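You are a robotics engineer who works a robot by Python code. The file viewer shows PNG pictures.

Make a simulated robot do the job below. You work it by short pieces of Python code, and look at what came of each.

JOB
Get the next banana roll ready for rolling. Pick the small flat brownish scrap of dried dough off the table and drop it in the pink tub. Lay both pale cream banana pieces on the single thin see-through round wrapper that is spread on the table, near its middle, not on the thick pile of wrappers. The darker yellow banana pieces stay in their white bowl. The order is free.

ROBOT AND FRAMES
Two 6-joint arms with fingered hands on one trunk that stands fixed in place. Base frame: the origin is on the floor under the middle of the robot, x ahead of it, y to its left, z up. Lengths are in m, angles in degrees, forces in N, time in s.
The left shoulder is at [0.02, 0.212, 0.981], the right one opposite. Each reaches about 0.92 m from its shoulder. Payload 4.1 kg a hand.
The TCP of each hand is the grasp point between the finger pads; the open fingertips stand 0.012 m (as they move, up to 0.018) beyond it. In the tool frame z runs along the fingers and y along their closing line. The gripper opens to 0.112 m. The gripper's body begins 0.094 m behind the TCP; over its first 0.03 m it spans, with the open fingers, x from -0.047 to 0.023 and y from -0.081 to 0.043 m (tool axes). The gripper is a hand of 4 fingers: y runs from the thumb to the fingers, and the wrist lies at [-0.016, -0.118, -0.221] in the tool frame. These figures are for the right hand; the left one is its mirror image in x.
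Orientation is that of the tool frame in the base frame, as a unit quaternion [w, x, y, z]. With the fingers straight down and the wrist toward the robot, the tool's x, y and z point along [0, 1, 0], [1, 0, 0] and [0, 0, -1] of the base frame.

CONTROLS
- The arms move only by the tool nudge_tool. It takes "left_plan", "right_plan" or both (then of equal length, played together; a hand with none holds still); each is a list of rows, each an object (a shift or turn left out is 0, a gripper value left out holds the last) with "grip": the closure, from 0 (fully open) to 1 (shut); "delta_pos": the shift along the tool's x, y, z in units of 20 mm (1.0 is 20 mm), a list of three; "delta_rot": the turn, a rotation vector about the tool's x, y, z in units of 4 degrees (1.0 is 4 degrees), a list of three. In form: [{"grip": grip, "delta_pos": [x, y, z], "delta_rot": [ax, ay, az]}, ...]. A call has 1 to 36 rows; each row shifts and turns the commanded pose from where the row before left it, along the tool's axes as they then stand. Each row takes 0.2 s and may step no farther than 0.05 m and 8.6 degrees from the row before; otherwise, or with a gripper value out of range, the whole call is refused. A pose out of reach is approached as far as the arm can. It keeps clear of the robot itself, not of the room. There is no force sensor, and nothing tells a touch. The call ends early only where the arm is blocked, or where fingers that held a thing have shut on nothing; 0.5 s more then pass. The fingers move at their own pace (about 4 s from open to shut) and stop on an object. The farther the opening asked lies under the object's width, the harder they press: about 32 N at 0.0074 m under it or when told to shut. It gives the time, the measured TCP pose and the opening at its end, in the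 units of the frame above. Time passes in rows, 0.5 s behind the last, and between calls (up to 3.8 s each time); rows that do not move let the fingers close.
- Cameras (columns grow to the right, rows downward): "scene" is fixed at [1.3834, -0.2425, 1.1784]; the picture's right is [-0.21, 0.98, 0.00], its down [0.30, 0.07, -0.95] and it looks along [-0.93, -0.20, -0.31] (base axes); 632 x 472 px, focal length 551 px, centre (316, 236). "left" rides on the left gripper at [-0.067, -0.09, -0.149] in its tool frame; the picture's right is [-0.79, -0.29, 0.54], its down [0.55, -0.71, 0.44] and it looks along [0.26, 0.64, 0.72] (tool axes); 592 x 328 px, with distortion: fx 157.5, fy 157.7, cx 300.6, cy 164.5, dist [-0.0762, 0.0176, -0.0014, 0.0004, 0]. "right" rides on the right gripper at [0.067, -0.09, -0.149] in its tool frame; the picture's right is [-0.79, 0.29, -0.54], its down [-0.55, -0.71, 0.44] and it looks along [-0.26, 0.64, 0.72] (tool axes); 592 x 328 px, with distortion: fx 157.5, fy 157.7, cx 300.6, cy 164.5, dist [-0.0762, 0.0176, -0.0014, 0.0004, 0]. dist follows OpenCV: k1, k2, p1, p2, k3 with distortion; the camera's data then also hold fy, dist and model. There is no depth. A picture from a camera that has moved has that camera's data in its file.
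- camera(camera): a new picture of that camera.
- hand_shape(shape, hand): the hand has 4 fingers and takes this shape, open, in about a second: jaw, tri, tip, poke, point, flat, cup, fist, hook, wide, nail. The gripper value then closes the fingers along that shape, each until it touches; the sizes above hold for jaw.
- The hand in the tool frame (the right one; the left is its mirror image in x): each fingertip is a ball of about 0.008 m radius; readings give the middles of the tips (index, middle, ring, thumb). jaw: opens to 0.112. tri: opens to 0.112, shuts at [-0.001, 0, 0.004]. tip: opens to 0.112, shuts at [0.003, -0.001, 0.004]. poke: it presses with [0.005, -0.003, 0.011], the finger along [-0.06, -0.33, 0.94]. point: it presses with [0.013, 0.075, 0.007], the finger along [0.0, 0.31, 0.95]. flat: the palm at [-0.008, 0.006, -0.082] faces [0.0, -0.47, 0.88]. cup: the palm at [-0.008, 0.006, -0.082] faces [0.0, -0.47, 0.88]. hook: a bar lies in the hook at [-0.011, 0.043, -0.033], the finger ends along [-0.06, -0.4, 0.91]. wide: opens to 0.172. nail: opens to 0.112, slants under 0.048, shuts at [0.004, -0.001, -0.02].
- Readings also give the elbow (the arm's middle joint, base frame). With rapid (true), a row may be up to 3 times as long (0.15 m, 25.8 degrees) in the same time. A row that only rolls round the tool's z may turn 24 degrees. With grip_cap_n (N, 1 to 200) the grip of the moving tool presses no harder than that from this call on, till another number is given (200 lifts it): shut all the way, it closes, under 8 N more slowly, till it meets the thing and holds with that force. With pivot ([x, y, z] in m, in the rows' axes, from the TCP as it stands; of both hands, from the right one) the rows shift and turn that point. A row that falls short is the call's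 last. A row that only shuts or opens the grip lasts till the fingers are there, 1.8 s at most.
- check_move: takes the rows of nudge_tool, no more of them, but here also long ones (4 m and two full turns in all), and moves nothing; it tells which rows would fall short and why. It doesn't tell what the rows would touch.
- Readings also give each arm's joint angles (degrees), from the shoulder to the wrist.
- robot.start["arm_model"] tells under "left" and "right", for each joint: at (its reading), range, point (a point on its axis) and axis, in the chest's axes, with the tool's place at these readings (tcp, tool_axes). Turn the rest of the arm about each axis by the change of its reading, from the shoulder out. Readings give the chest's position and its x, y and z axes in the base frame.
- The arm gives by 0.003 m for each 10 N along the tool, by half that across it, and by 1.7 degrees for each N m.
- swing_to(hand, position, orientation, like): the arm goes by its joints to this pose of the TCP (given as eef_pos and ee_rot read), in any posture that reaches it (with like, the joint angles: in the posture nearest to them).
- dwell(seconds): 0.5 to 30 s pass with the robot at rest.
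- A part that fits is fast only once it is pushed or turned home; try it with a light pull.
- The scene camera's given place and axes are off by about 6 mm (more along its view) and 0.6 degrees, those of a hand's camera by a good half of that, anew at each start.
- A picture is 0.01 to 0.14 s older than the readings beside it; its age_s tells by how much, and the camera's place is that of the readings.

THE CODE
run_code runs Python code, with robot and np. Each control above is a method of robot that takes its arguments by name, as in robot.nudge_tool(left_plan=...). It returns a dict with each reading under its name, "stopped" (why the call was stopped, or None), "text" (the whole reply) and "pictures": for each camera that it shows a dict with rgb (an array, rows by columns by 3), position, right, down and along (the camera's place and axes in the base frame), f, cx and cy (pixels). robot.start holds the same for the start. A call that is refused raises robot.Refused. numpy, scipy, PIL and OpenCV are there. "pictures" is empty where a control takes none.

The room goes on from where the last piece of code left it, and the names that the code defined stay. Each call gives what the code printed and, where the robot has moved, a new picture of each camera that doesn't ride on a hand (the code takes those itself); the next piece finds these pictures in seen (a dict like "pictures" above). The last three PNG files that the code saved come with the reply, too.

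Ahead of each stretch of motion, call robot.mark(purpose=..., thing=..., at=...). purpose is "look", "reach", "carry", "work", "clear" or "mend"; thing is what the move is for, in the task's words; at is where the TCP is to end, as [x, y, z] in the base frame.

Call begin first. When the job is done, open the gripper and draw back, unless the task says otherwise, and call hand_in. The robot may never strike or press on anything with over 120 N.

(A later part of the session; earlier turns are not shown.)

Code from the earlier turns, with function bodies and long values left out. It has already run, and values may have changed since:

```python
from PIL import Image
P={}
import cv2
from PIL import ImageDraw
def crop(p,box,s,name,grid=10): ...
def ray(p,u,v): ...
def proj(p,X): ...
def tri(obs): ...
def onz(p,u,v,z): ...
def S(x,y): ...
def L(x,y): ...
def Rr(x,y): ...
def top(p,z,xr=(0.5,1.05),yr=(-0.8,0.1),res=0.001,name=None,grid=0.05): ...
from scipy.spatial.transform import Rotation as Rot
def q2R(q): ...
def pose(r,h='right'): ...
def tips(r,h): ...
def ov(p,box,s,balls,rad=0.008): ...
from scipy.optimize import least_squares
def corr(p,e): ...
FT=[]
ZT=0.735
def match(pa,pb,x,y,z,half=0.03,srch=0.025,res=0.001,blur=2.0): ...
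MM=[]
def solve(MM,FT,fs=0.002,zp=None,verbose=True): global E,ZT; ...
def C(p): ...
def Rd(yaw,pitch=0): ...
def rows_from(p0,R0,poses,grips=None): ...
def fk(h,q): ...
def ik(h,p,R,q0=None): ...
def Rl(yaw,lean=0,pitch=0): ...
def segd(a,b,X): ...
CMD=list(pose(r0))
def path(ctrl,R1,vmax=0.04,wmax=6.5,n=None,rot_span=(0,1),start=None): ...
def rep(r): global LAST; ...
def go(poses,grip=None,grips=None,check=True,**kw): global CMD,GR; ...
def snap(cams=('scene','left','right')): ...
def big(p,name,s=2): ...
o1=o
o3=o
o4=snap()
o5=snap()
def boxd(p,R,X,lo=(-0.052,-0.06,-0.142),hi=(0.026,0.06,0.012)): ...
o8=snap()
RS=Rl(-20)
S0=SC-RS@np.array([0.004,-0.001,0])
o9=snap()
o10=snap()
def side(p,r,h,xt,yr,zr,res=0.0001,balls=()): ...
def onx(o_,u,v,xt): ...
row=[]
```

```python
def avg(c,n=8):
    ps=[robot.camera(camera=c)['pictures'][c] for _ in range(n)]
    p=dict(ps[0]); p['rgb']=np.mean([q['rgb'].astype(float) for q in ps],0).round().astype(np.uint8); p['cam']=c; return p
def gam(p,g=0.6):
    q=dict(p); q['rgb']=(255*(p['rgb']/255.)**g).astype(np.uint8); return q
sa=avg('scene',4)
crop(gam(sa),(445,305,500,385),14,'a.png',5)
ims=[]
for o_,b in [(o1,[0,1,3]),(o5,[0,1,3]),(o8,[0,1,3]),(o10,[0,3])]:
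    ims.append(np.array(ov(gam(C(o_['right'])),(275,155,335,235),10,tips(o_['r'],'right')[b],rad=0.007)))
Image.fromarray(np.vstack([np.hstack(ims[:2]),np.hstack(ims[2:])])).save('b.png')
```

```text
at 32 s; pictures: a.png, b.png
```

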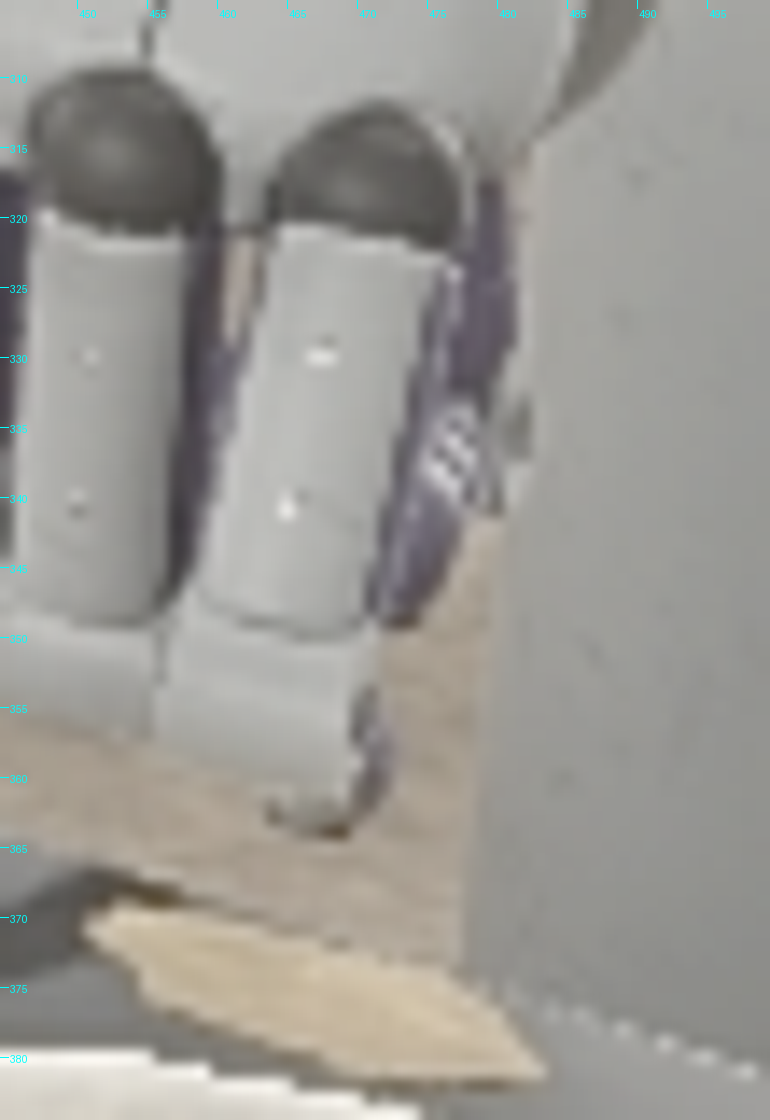

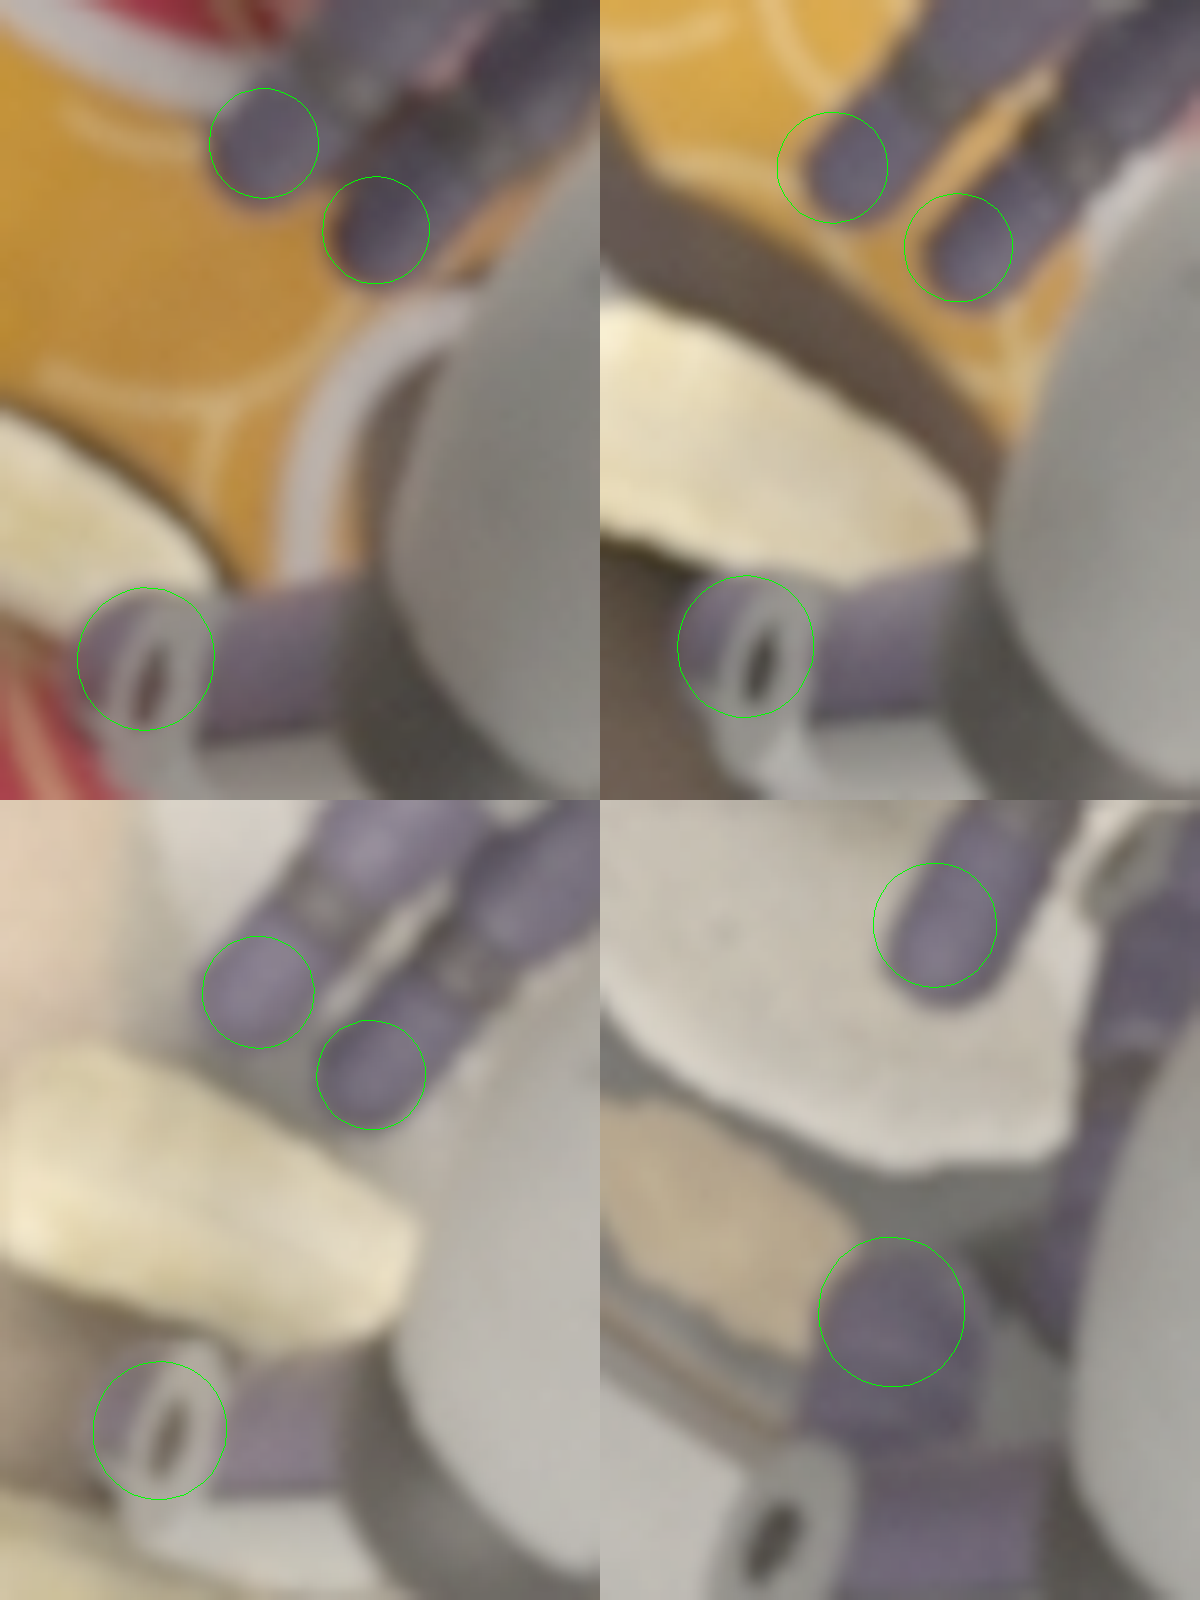

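```python
for o_,lst in [(o1,[(0,268,158),(1,386,234)]),(o5,[(0,253,176),(1,374,257)]),(o8,[(0,260,198),(1,376,277)]),(o10,[(0,346,152),(3,298,526)])]:
    T=tips(o_['r'],'right')
    for i,x,y in lst: FT.append((o_['right'],T[i],275+x/10-.5,155+y/10-.5,0.6))
s=solve(MM,FT)
pos,R=pose(o10['r'])
X,e=tri([(C(sa),481.4,335.0),(C(o10['right']),291.8,228.4)]); print('disc',(R.T@(X-pos)).round(4),e)
X,e=tri([(C(sa),471.8,343.8),(C(o10['right']),304.3,207.1)]); print('thumb',(R.T@(X-pos)).round(4),e)
X,e=tri([(C(sa),468.0,358.5),(C(o10['right']),309.1,169.7)]); print('index',(R.T@(X-pos)).round(4),e)
X,e=tri([(C(sa),470.3,355.5),(C(o10['right']),260+440/7-.5,110+148/7-.5)]); print('index PIP disc',(R.T@(X-pos)).round(4),e)
pos5,R5=pose(o5['r'])
X,e=tri([(C(o5['scene']),210+717/9-.5,320+271/9-.5),(C(o5['right']),220+430/6-.5,130+565/6-.5)]); print('o5 disc',(R5.T@(X-pos5)).round(4),e)
def scrap_outline(p,z):
    xr=(0.61,0.69);yr=(-0.22,-0.13);res=0.0002
    im=top(C(p),z,xr,yr,res).astype(int); m=((im[...,0]-im[...,2]>35)&(im[...,0]>108)&(im[...,2]<135)).astype(np.uint8)
    m=cv2.morphologyEx(m,cv2.MORPH_OPEN,np.ones((5,5),np.uint8))
    c=max(cv2.findContours(m,cv2.RETR_EXTERNAL,cv2.CHAIN_APPROX_NONE)[0],key=cv2.contourArea); M=cv2.moments(c)
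    return np.stack([xr[1]-c[:,0,1]*res,yr[1]-c[:,0,0]*res],1),np.array([xr[1]-M['m01']/M['m00']*res,yr[1]-M['m10']/M['m00']*res])
for nm,p in [('sc',P['scene']),('o3',o3['right']),('o4',o4['right']),('o9',o9['right'])]:
    for dz in [0,0.001,0.002]:
        c,m=scrap_outline(p,ZT+dz); d=Rd(-20)[:2,1]; print(nm,dz,m.round(4),((c-m)@d).min().round(4),((c-m)@d).max().round(4))
```

```text
scene [ -3.6  -0.9 -11.1] [0.64 0.36 0.37] 0.0001
left [-1.6  1.5 -1.6] [ 0.38 -0.41 -0.02] -0.001
right [-3.2  2.6  3.3] [-0.19  0.33 -0.34] 0.0003
ZT 0.7406524462581955 0.0006002002090690297 rms 0.6736726545455287 ft [-0.2  0.5  1.1 -0.7  0.4  0.7 -0.2 -0.8 -0.5  0.3  0.4 -0.9 -0.7  0.3
 -0.1  0.4  0.   0.1  1.6 -0.4  0.7  0.2  0.1  0.2 -0.  -0.4  0.4 -1.3
 -0.7  0.5 -2.4 -0.3 -1.6 -0.4  0.8  0.2  0.2  0.7 -0.7 -3.2  0.3 -1. ]
disc [ 0.0073 -0.0494 -0.023 ] [0.0001, 0.0001]
thumb [ 0.0002 -0.0237 -0.0184] [0.0005, 0.0005]
index [ 0.0082  0.0203 -0.0178] [0.0005, 0.0005]
index PIP disc [ 0.0206  0.0572 -0.0444] [0.0004, 0.0004]
o5 disc [ 0.0059 -0.0413 -0.0171] [0.0, 0.0]
sc 0 [ 0.6505 -0.1761] -0.0092 0.0097
sc 0.001 [ 0.6522 -0.1764] -0.0094 0.0095
sc 0.002 [ 0.6539 -0.1765] -0.0092 0.0095
o3 0 [ 0.6498 -0.1753] -0.0107 0.011
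o3 0.001 [ 0.65   -0.1748] -0.0106 0.011
o3 0.002 [ 0.6502 -0.1743] -0.0105 0.0109
o4 0 [ 0.6501 -0.1729] -0.0107 0.0111
o4 0.001 [ 0.6503 -0.1724] -0.0106 0.0111
o4 0.002 [ 0.6506 -0.1719] -0.0105 0.011
o9 0 [ 0.6504 -0.1728] -0.0104 0.0107
o9 0.001 [ 0.6501 -0.1723] -0.0105 0.0107
o9 0.002 [ 0.6497 -0.1719] -0.0104 0.0106
at 32 s; pictures: none, as the robot has not moved
```

```python
RS=Rl(-28); dS=Rd(-21)[:,1]
SC=np.array([0.6500,-0.1735,ZT])
NC=np.array([0.0045,0.0003,-0.0095])
OFF=np.array([-0.0003,0.0008,0.0008])
T1=SC+0.0007*dS-RS@NC-OFF+[0,0,0.005]
print(T1)
r=go(path([[T1[0],T1[1],0.75],T1],RS,n=6),grip=0.805)
o11=snap()
ov(gam(C(o11['right'])),(260,140,350,240),10,tips(o11['r'],'right')[[0,3]],rad=0.007).save('a.png'); crop(gam(o11['scene']),(435,335,500,400),14,'b.png',5)
```

```text
[ 0.648576   -0.17838328  0.73535245]
t 34.2 stopped None pos [ 0.6461 -0.1786  0.7361] err mm [-2.5 -0.2  0.7] rot err [ 0.16 -0.04 -0.26] w 0.021
 tips [[0.0074, 0.0174, -0.0189], [-0.0099, -0.0152, -0.0348], [-0.0272, -0.022, -0.0456], [0.0012, -0.0186, -0.0208]] q [-4.3, 55.7, 0.0, 102.8, -110.3, 37.8, 129.1]
at 34 s; pictures: scene, a.png, b.png
```

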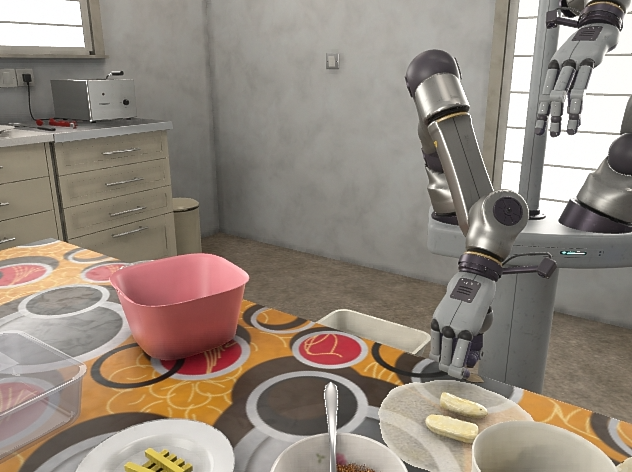

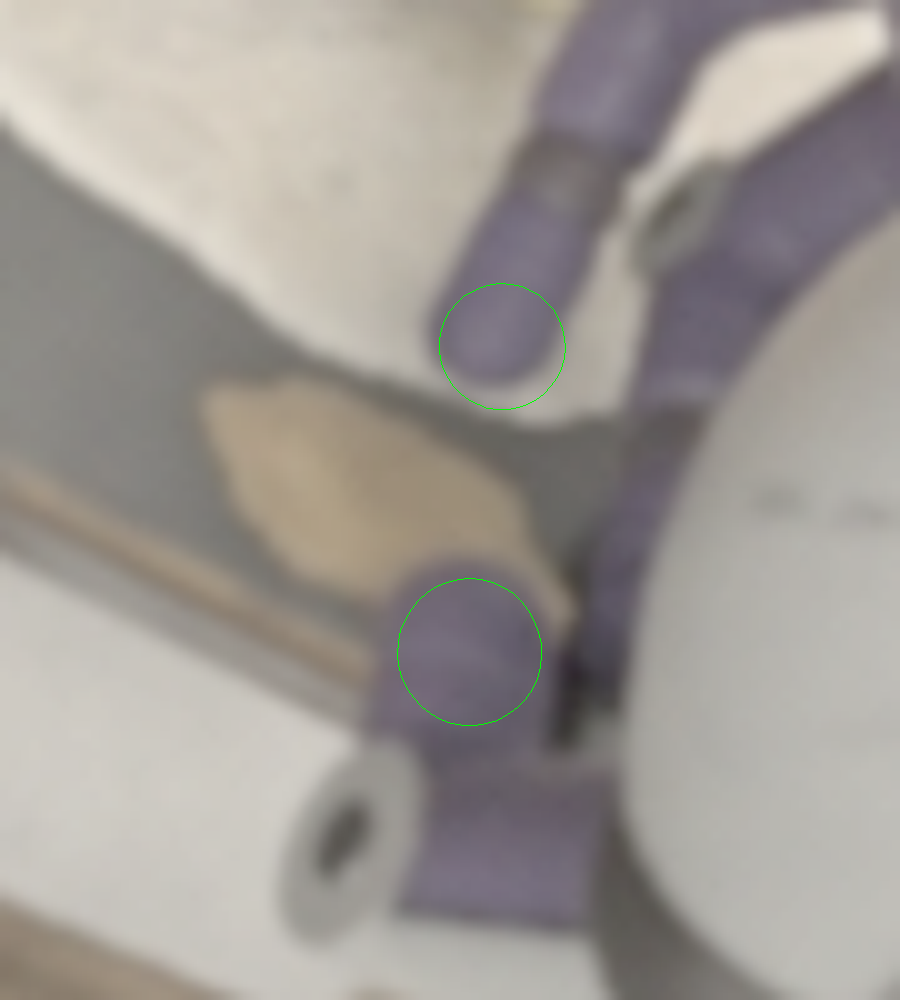

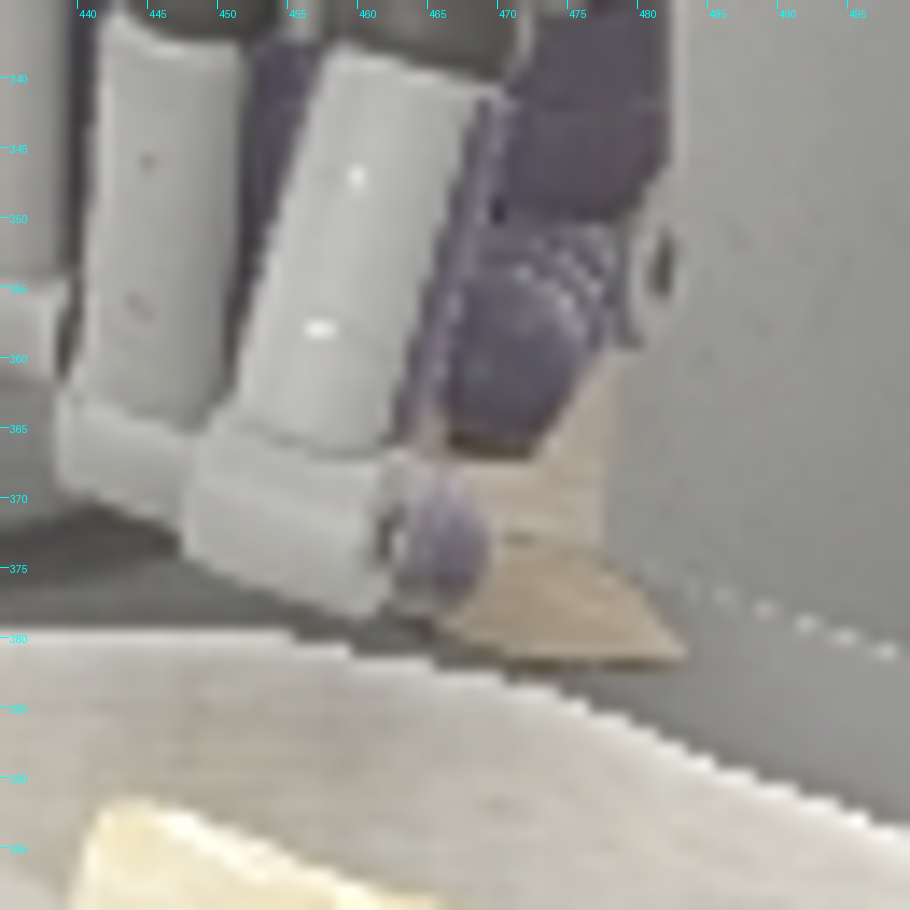

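```python
def reg(o_,ref,ptsl,half=0.014):
    ms=[]
    for x,y in ptsl:
        m=match(ref,o_['right'],x,y,ZT,half=half,srch=0.006,res=0.0005,blur=2.5)
        if m and m['s']>0.93 and m['ev']>0.0005: ms.append(m)
    print([(m['xy'],(m['d']*1000).round(1).tolist()) for m in ms])
    c0=C(o_['right']); pos,R=pose(o_['r'])
    def mk(v):
        q=dict(c0); A=Rot.from_rotvec(v[3:]).as_matrix(); q['position']=pos+v[:3]+A@(c0['position']-pos)
        for k in ['right','down','along']: q[k]=A@c0[k]
        return q
    def f(v):
        q=mk(v); return np.r_[np.concatenate([(onz(C(ref),*m['ua'],ZT)-onz(q,*m['ub'],ZT))[:2] for m in ms])/0.0005,v[:3]/0.001,v[3:]/0.003]
    s=least_squares(f,np.zeros(6),x_scale=0.001,loss='soft_l1'); print('reg',(s.x[:3]*1000).round(1),np.degrees(s.x[3:]).round(2),'true pos',(pos+s.x[:3]).round(4))
    return mk(s.x),pos+s.x[:3]
PL=[(0.69,-0.12),(0.73,-0.05),(0.68,-0.125),(0.72,-0.07),(0.7,-0.125),(0.668,-0.155),(0.79,-0.1),(0.83,-0.11),(0.87,-0.16),(0.87,-0.19),(0.75,-0.03),(0.74,-0.09),(0.62,-0.38),(0.64,-0.35)]
cr,tp=reg(o11,P['scene'],PL)
reg(o10,P['scene'],PL); reg(o9,P['scene'],PL)
cs=C(o11['scene']); eS=Rd(-21)[:,0]
def loc(X): return (np.array([(X-SC)@eS,(X-SC)@dS,X[2]-ZT])*1000).round(1)
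X,e=tri([(cs,470.9,360.3),(cr,260+463/10-.5,140+632/10-.5)]); print('thumb',loc(X),e)
X,e=tri([(cs,465.0,373.2),(cr,260+489/10-.5,140+328/10-.5)]); print('index',loc(X),e)
print('by readings',[loc(x+tp-pose(o11['r'])[0]) for x in tips(o11['r'],'right')[[3,0]]])
for h in [0.003,0.004,0.005,0.006,0.007]: print(h,'nails',loc(onz(cs,469.5,367.2,ZT+h)),loc(onz(cs,463,379.7,ZT+h)))
print('table edge',loc(onz(cs,440+100/20-.5,358+120/20-.5,ZT)),loc(onz(cs,440+1160/20-.5,358+465/20-.5,ZT)))
print('hand cam: scrap far',loc(onz(cr,260+430/10-.5,140+430/10-.5,ZT+0.001)),'near',loc(onz(cr,260+360/10-.5,140+600/10-.5,ZT)),'wrap',loc(onz(cr,260+450/10-.5,140+402/10-.5,ZT)),'edge',loc(onz(cr,260+340/10-.5,140+640/10-.5,ZT)))
top(cr,ZT,xr=(0.61,0.69),yr=(-0.22,-0.13),res=0.00013,name='b.png',grid=0.01)
```

```text
[((0.69, -0.12), [-1.1, 0.9]), ((0.73, -0.05), [-1.2, 1.0]), ((0.68, -0.125), [-1.5, 0.6]), ((0.72, -0.07), [-1.3, 0.8]), ((0.7, -0.125), [-0.8, 0.8]), ((0.668, -0.155), [-0.6, 1.6]), ((0.75, -0.03), [-1.4, 1.1])]
reg [ 0.7 -0.8  0.3] [ 0.    0.01 -0.1 ] true pos [ 0.6468 -0.1794  0.7364]
[((0.69, -0.12), [-2.1, 0.4]), ((0.73, -0.05), [-2.4, 0.6]), ((0.68, -0.125), [-2.4, 0.2]), ((0.72, -0.07), [-2.4, 0.4]), ((0.7, -0.125), [-1.7, 0.3]), ((0.668, -0.155), [-0.8, 1.9]), ((0.75, -0.03), [-2.5, 0.7])]
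reg [ 1.4 -0.3  0.6] [ 0.03 -0.02 -0.17] true pos [ 0.6502 -0.1778  0.7644]
[((0.69, -0.12), [-0.3, 0.9]), ((0.73, -0.05), [-0.5, 0.8]), ((0.68, -0.125), [-0.6, 0.6]), ((0.72, -0.07), [-0.4, 0.6]), ((0.7, -0.125), [0.2, 0.8]), ((0.668, -0.155), [1.0, 2.0]), ((0.75, -0.03), [-0.7, 0.8])]
reg [-0.2 -0.8  0.5] [ 0.03 -0.02 -0.08] true pos [ 0.6487 -0.1767  0.7823]
thumb [ -1.6 -17.8  17.1] [0.0002, 0.0002]
index [ 1.4 18.3 15. ] [0.0004, 0.0004]
by readings [array([ -3.2, -19.1,  16.6]), array([-1.3, 17.3, 14.6])]
0.003 nails [ -3.5 -21.2   3. ] [-0.5 17.7  3. ]
0.004 nails [ -3.  -19.5   4. ] [-0.1 19.3  4. ]
0.005 nails [ -2.6 -17.8   5. ] [ 0.4 20.9  5. ]
0.006 nails [ -2.1 -16.1   6. ] [ 0.9 22.5  6. ]
0.007 nails [ -1.6 -14.4   7. ] [ 1.3 24.1  7. ]
table edge [-40.8 -16.3   0. ] [ 41.3 -11.3   0. ]
hand cam: scrap far [-1.9 12.2  1. ] near [  1.4 -10.7   0. ] wrap [-4.2 17.7  0. ] edge [  2.6 -15.9   0. ]
at 34 s; pictures: b.png
```

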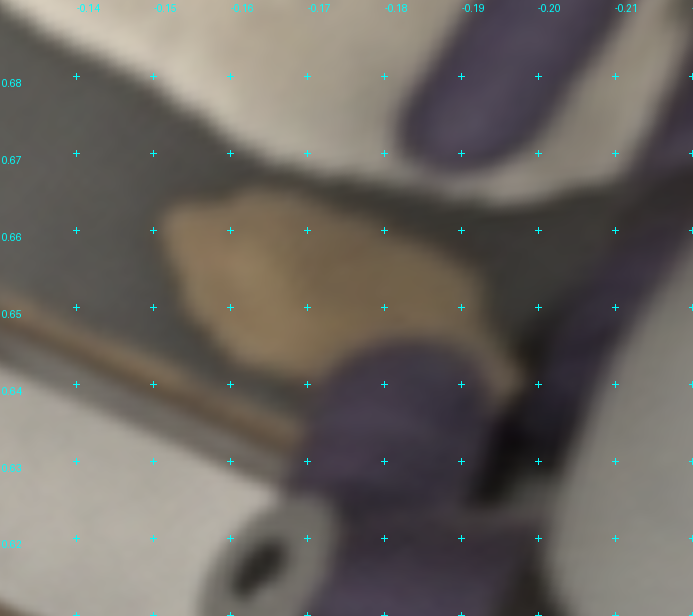

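```python
T2=CMD[0]+np.array([0,0,-0.0073])-0.0006*dS+0.0005*eS
r=go(path([T2],RS,n=5),grips=[0.84]*5)
o12=snap()
ov(gam(C(o12['right'])),(260,140,350,240),10,tips(o12['r'],'right')[[0,3]],rad=0.007).save('a.png'); crop(gam(o12['scene']),(435,335,500,400),14,'b.png',5)
cr,tp=reg(o12,P['scene'],PL)
print('by readings',[loc(x+tp-pose(o12['r'])[0]) for x in tips(o12['r'],'right')[[3,0]]])
```

```text
t 35.4 stopped None pos [ 0.6482 -0.1772  0.7288] err mm [0.  0.5 0.7] rot err [ 0.16 -0.04 -0.26] w 0.0174
 tips [[0.0069, 0.0153, -0.0193], [-0.0099, -0.0152, -0.0348], [-0.0271, -0.0216, -0.0467], [0.0007, -0.0172, -0.0197]] q [-4.1, 56.5, 0.0, 102.6, -111.5, 38.0, 130.2]
[((0.69, -0.12), [-0.5, 0.6]), ((0.73, -0.05), [-1.0, 0.8]), ((0.68, -0.125), [-0.8, 0.3]), ((0.72, -0.07), [-0.8, 0.6]), ((0.7, -0.125), [-0.2, 0.5]), ((0.668, -0.155), [0.8, 2.6]), ((0.75, -0.03), [-1.1, 0.9])]
reg [ 0.1 -0.5  0.3] [ 0.05 -0.02 -0.15] true pos [ 0.6483 -0.1777  0.7291]
by readings [array([ -1.8, -17.1,   8.2]), array([ 0.5, 15.9,  7.7])]
at 35 s; pictures: scene, a.png, b.png
```

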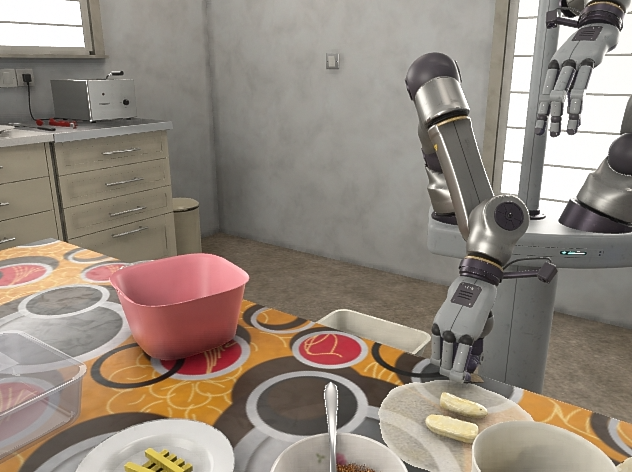

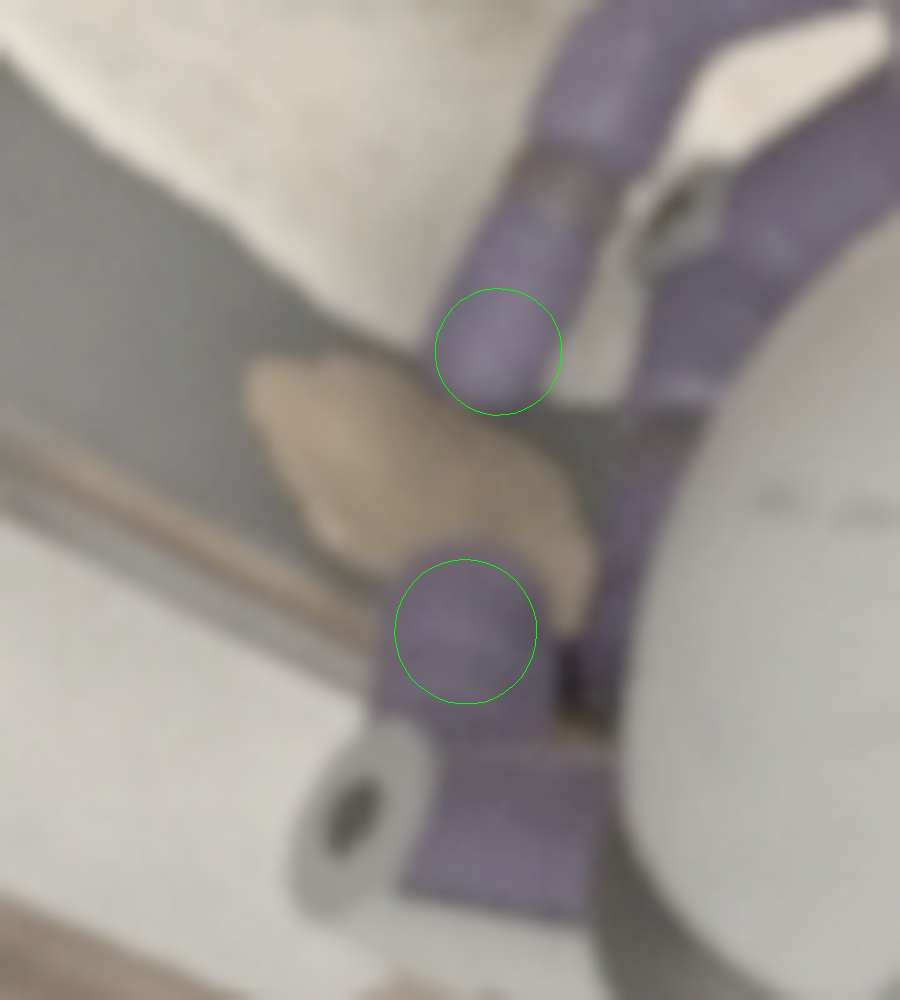

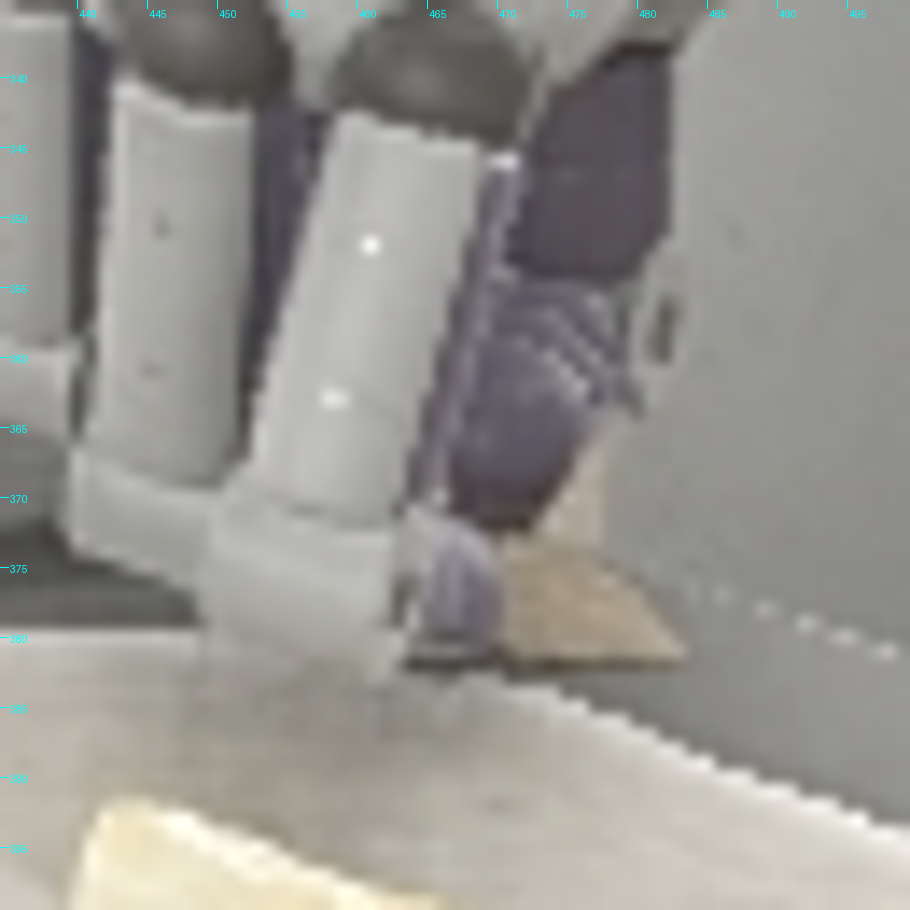

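```python
r=go(path([CMD[0]+[0,0,-0.0015]],RS,n=1))
o13=snap()
cr,tp=reg(o13,P['scene'],PL)
print('by readings',[loc(x+tp-pose(o13['r'])[0]) for x in tips(o13['r'],'right')[[3,0]]])
def shift(a,b,box):
    g=lambda p:cv2.cvtColor(p['rgb'],cv2.COLOR_RGB2GRAY).astype(np.float32)
    A=g(a)[box[1]:box[3],box[0]:box[2]]; W=np.array([[1,0,box[0]],[0,1,box[1]]],np.float32)
    c,W=cv2.findTransformECC(A,g(b),W,cv2.MOTION_TRANSLATION,(3,100,1e-6),None,1); return (W[:,2]-box[:2]).round(2),round(c,3)
print('scene: palm',shift(o12['scene'],o13['scene'],(440,305,485,342)),'thumb',shift(o12['scene'],o13['scene'],(468,354,482,371)),'idx',shift(o12['scene'],o13['scene'],(455,368,470,381)))
print('hand: idx',shift(o12['right'],o13['right'],(303,150,321,172)),'thumb',shift(o12['right'],o13['right'],(287,213,312,234)))
crop(gam(o13['right']),(260,140,350,240),10,'a.png'); crop(gam(o13['scene']),(435,335,500,400),14,'b.png',5)
```

```text
t 35.8 stopped None pos [ 0.6482 -0.1771  0.7287] err mm [0.  0.6 2.1] rot err [ 0.16 -0.04 -0.26] w 0.0174
 tips [[0.0069, 0.0153, -0.0193], [-0.0099, -0.0152, -0.0348], [-0.0271, -0.0216, -0.0467], [0.0007, -0.0172, -0.0197]] q [-4.1, 56.6, 0.0, 102.6, -111.5, 38.0, 130.3]
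[((0.69, -0.12), [-0.4, 0.6]), ((0.73, -0.05), [-0.9, 0.8]), ((0.68, -0.125), [-0.7, 0.3]), ((0.72, -0.07), [-0.8, 0.6]), ((0.7, -0.125), [-0.1, 0.5]), ((0.668, -0.155), [1.0, 2.9]), ((0.75, -0.03), [-1.1, 1.0])]
reg [-0.  -0.5  0.3] [ 0.05 -0.02 -0.16] true pos [ 0.6482 -0.1776  0.729 ]
by readings [array([ -1.8, -17.2,   8.1]), array([ 0.6, 15.8,  7.6])]
scene: palm (array([-0.03,  0.04]), 0.999) thumb (array([0.01, 0.04]), 0.989) idx (array([-0.01, -0.02]), 0.997)
hand: idx (array([ 0.03, -0.06]), 0.999) thumb (array([0.  , 0.01]), 1.0)
at 36 s; pictures: scene, a.png, b.png
```

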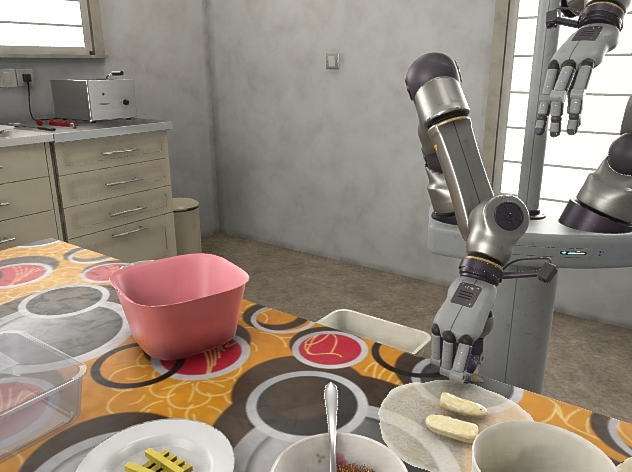

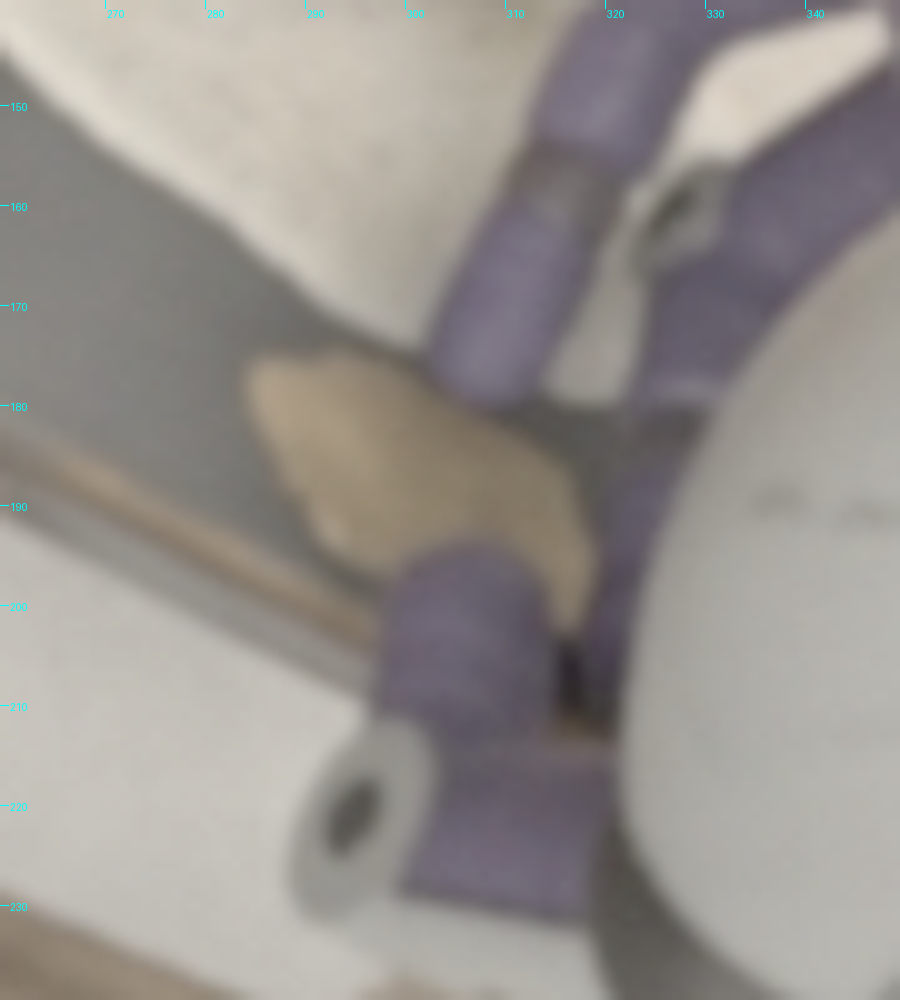

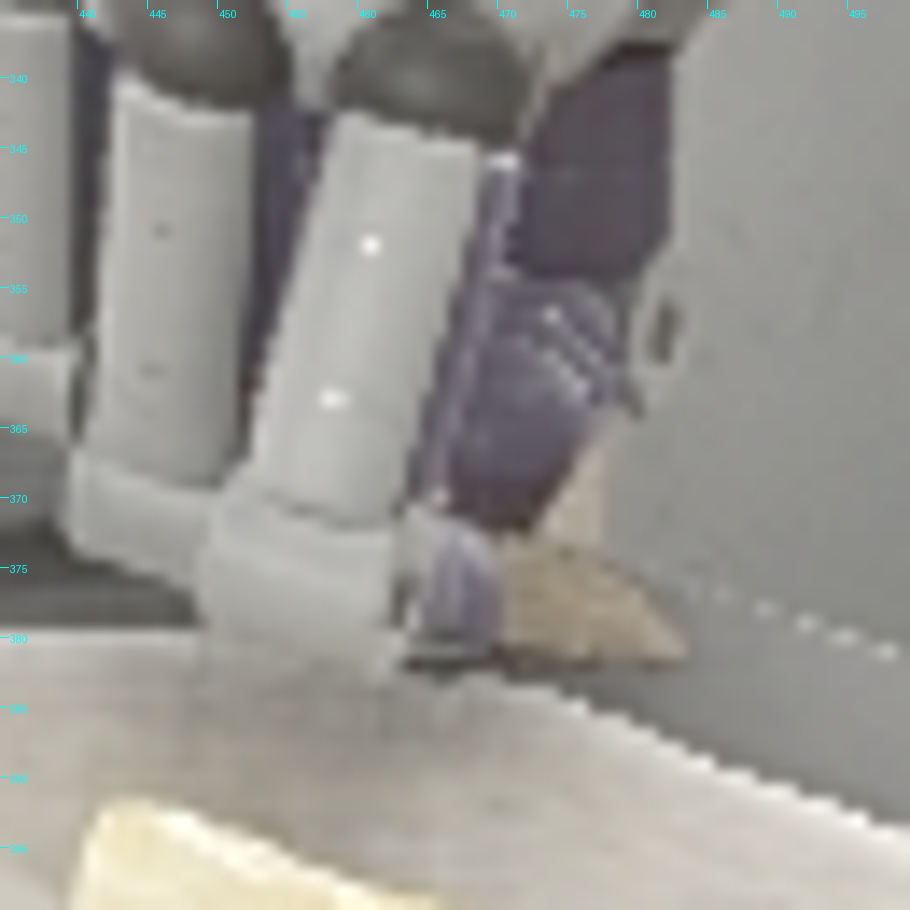

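```python
r=go([tuple(CMD)],grips=[1.0],grip_cap_n=5)
o14=snap()
crop(gam(o14['right']),(260,140,350,240),10,'a.png'); crop(gam(o14['scene']),(435,335,500,400),14,'b.png',5)
```

```text
t 37.9 stopped None pos [ 0.6469 -0.1789  0.7283] err mm [-1.3 -1.2  1.7] rot err [ 0.26  0.02 -0.26] w 0.0093
 tips [[0.0078, 0.011, -0.0206], [-0.0107, -0.0181, -0.0421], [-0.0275, -0.023, -0.0519], [0.0021, -0.0094, -0.0221]] q [-4.1, 56.6, 0.0, 102.6, -111.4, 37.9, 130.2]
at 38 s; pictures: scene, a.png, b.png
```

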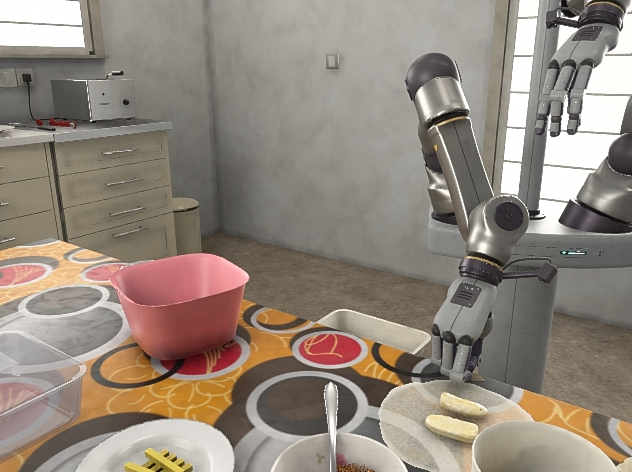

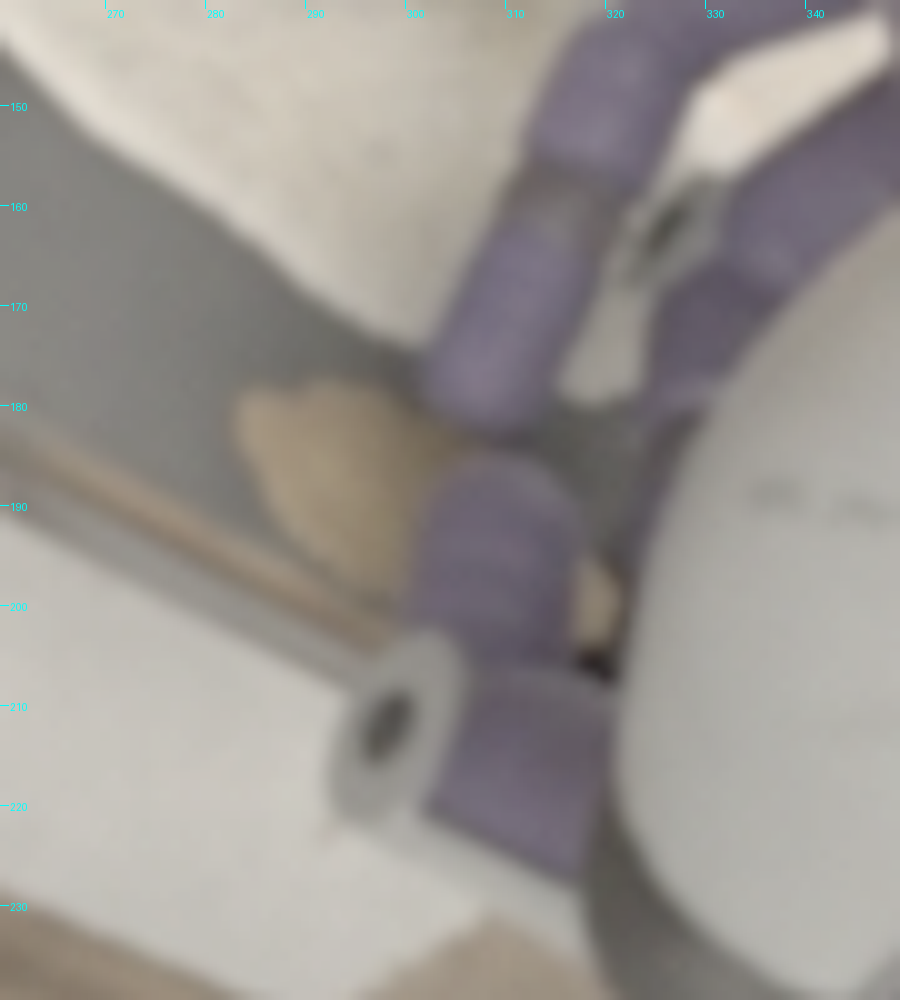

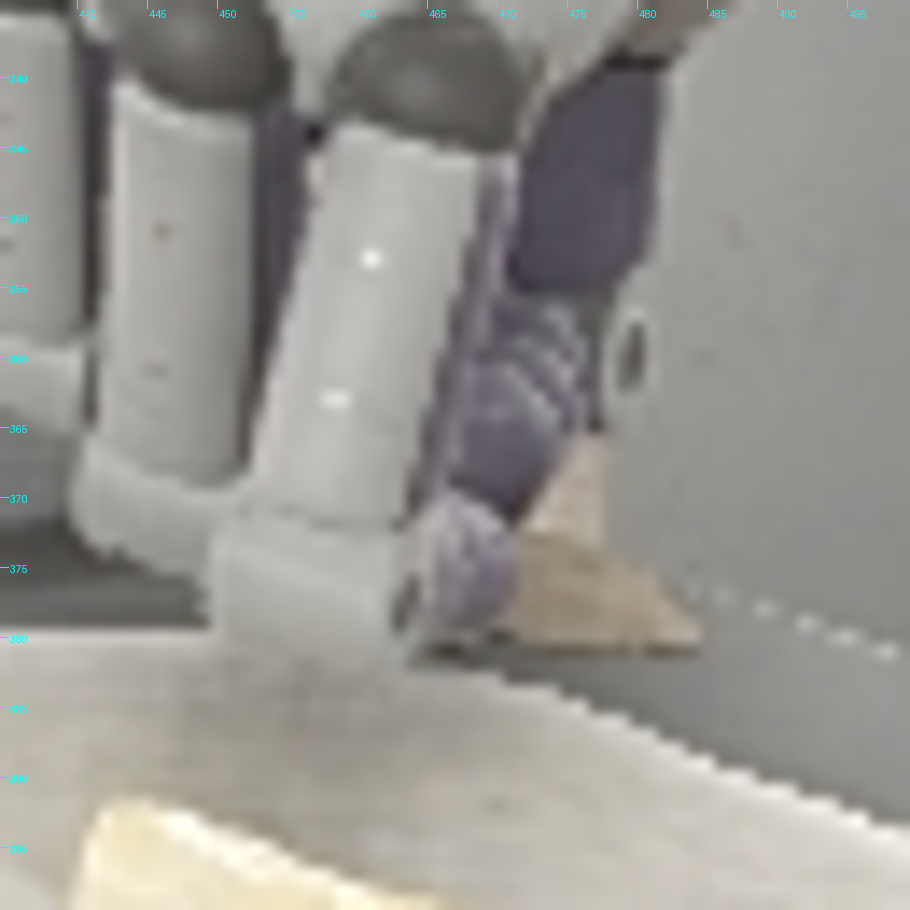

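```python
rr=robot.camera(camera='right'); print({k:v for k,v in rr.items() if k!='pictures'})
o15=snap()
ims=[]
for o_ in [o13,o14,o15]:
    crop(gam(o_['right']),(275,160,335,230),8,'a.png'); a=np.array(Image.open('a.png'))
    crop(gam(o_['scene']),(450,350,490,390),12,'a.png',5); ims.append(np.vstack([a,np.array(Image.open('a.png'))]))
Image.fromarray(np.hstack(ims)).save('a.png')
```

```text
{'stopped': None, 'text': 'taken', 'taken': ''}
at 38 s; pictures: a.png
```

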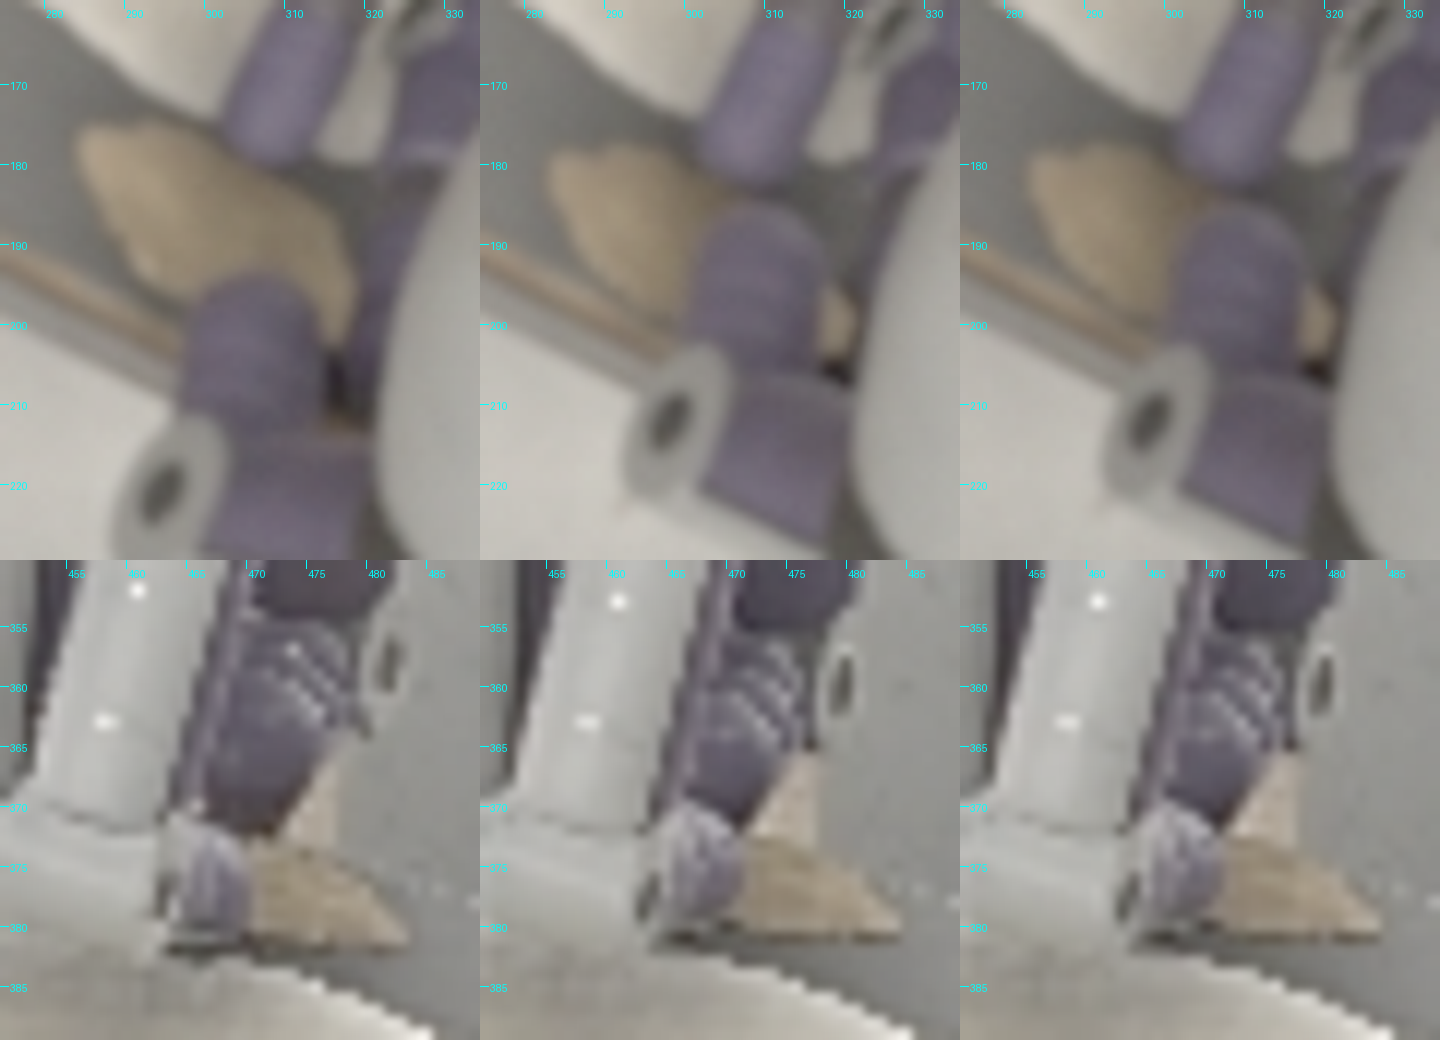

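```python
TUB=np.array([0.62,-0.637,0.83])
robot.mark(purpose='carry',thing='scrap of dried dough',at=TUB.tolist())
p=CMD[0]
r=go([(p+[0,0,h],RS) for h in [0.004,0.011,0.019,0.025]])
o16=snap()
crop(gam(o16['right']),(255,140,350,245),9,'a.png'); crop(gam(o16['scene']),(430,325,505,400),12,'b.png',5)
```

```text
t 39.1 stopped stopped in row 4 (right hand): the held thing left the tool; the commanded pose is now the measured one pos [ 0.6473 -0.1769  0.7521] err mm [-0.9  0.8  0.5] rot err [ 0.26  0.02 -0.26] w 0.0
 tips [[0.0069, 0.0063, -0.0191], [-0.0113, -0.0158, -0.0352], [-0.0278, -0.0201, -0.0463], [0.0, -0.0074, -0.0193]] q [-5.5, 53.9, 0.0, 103.1, -107.2, 37.7, 126.5]
at 39 s; pictures: scene, a.png, b.png
```

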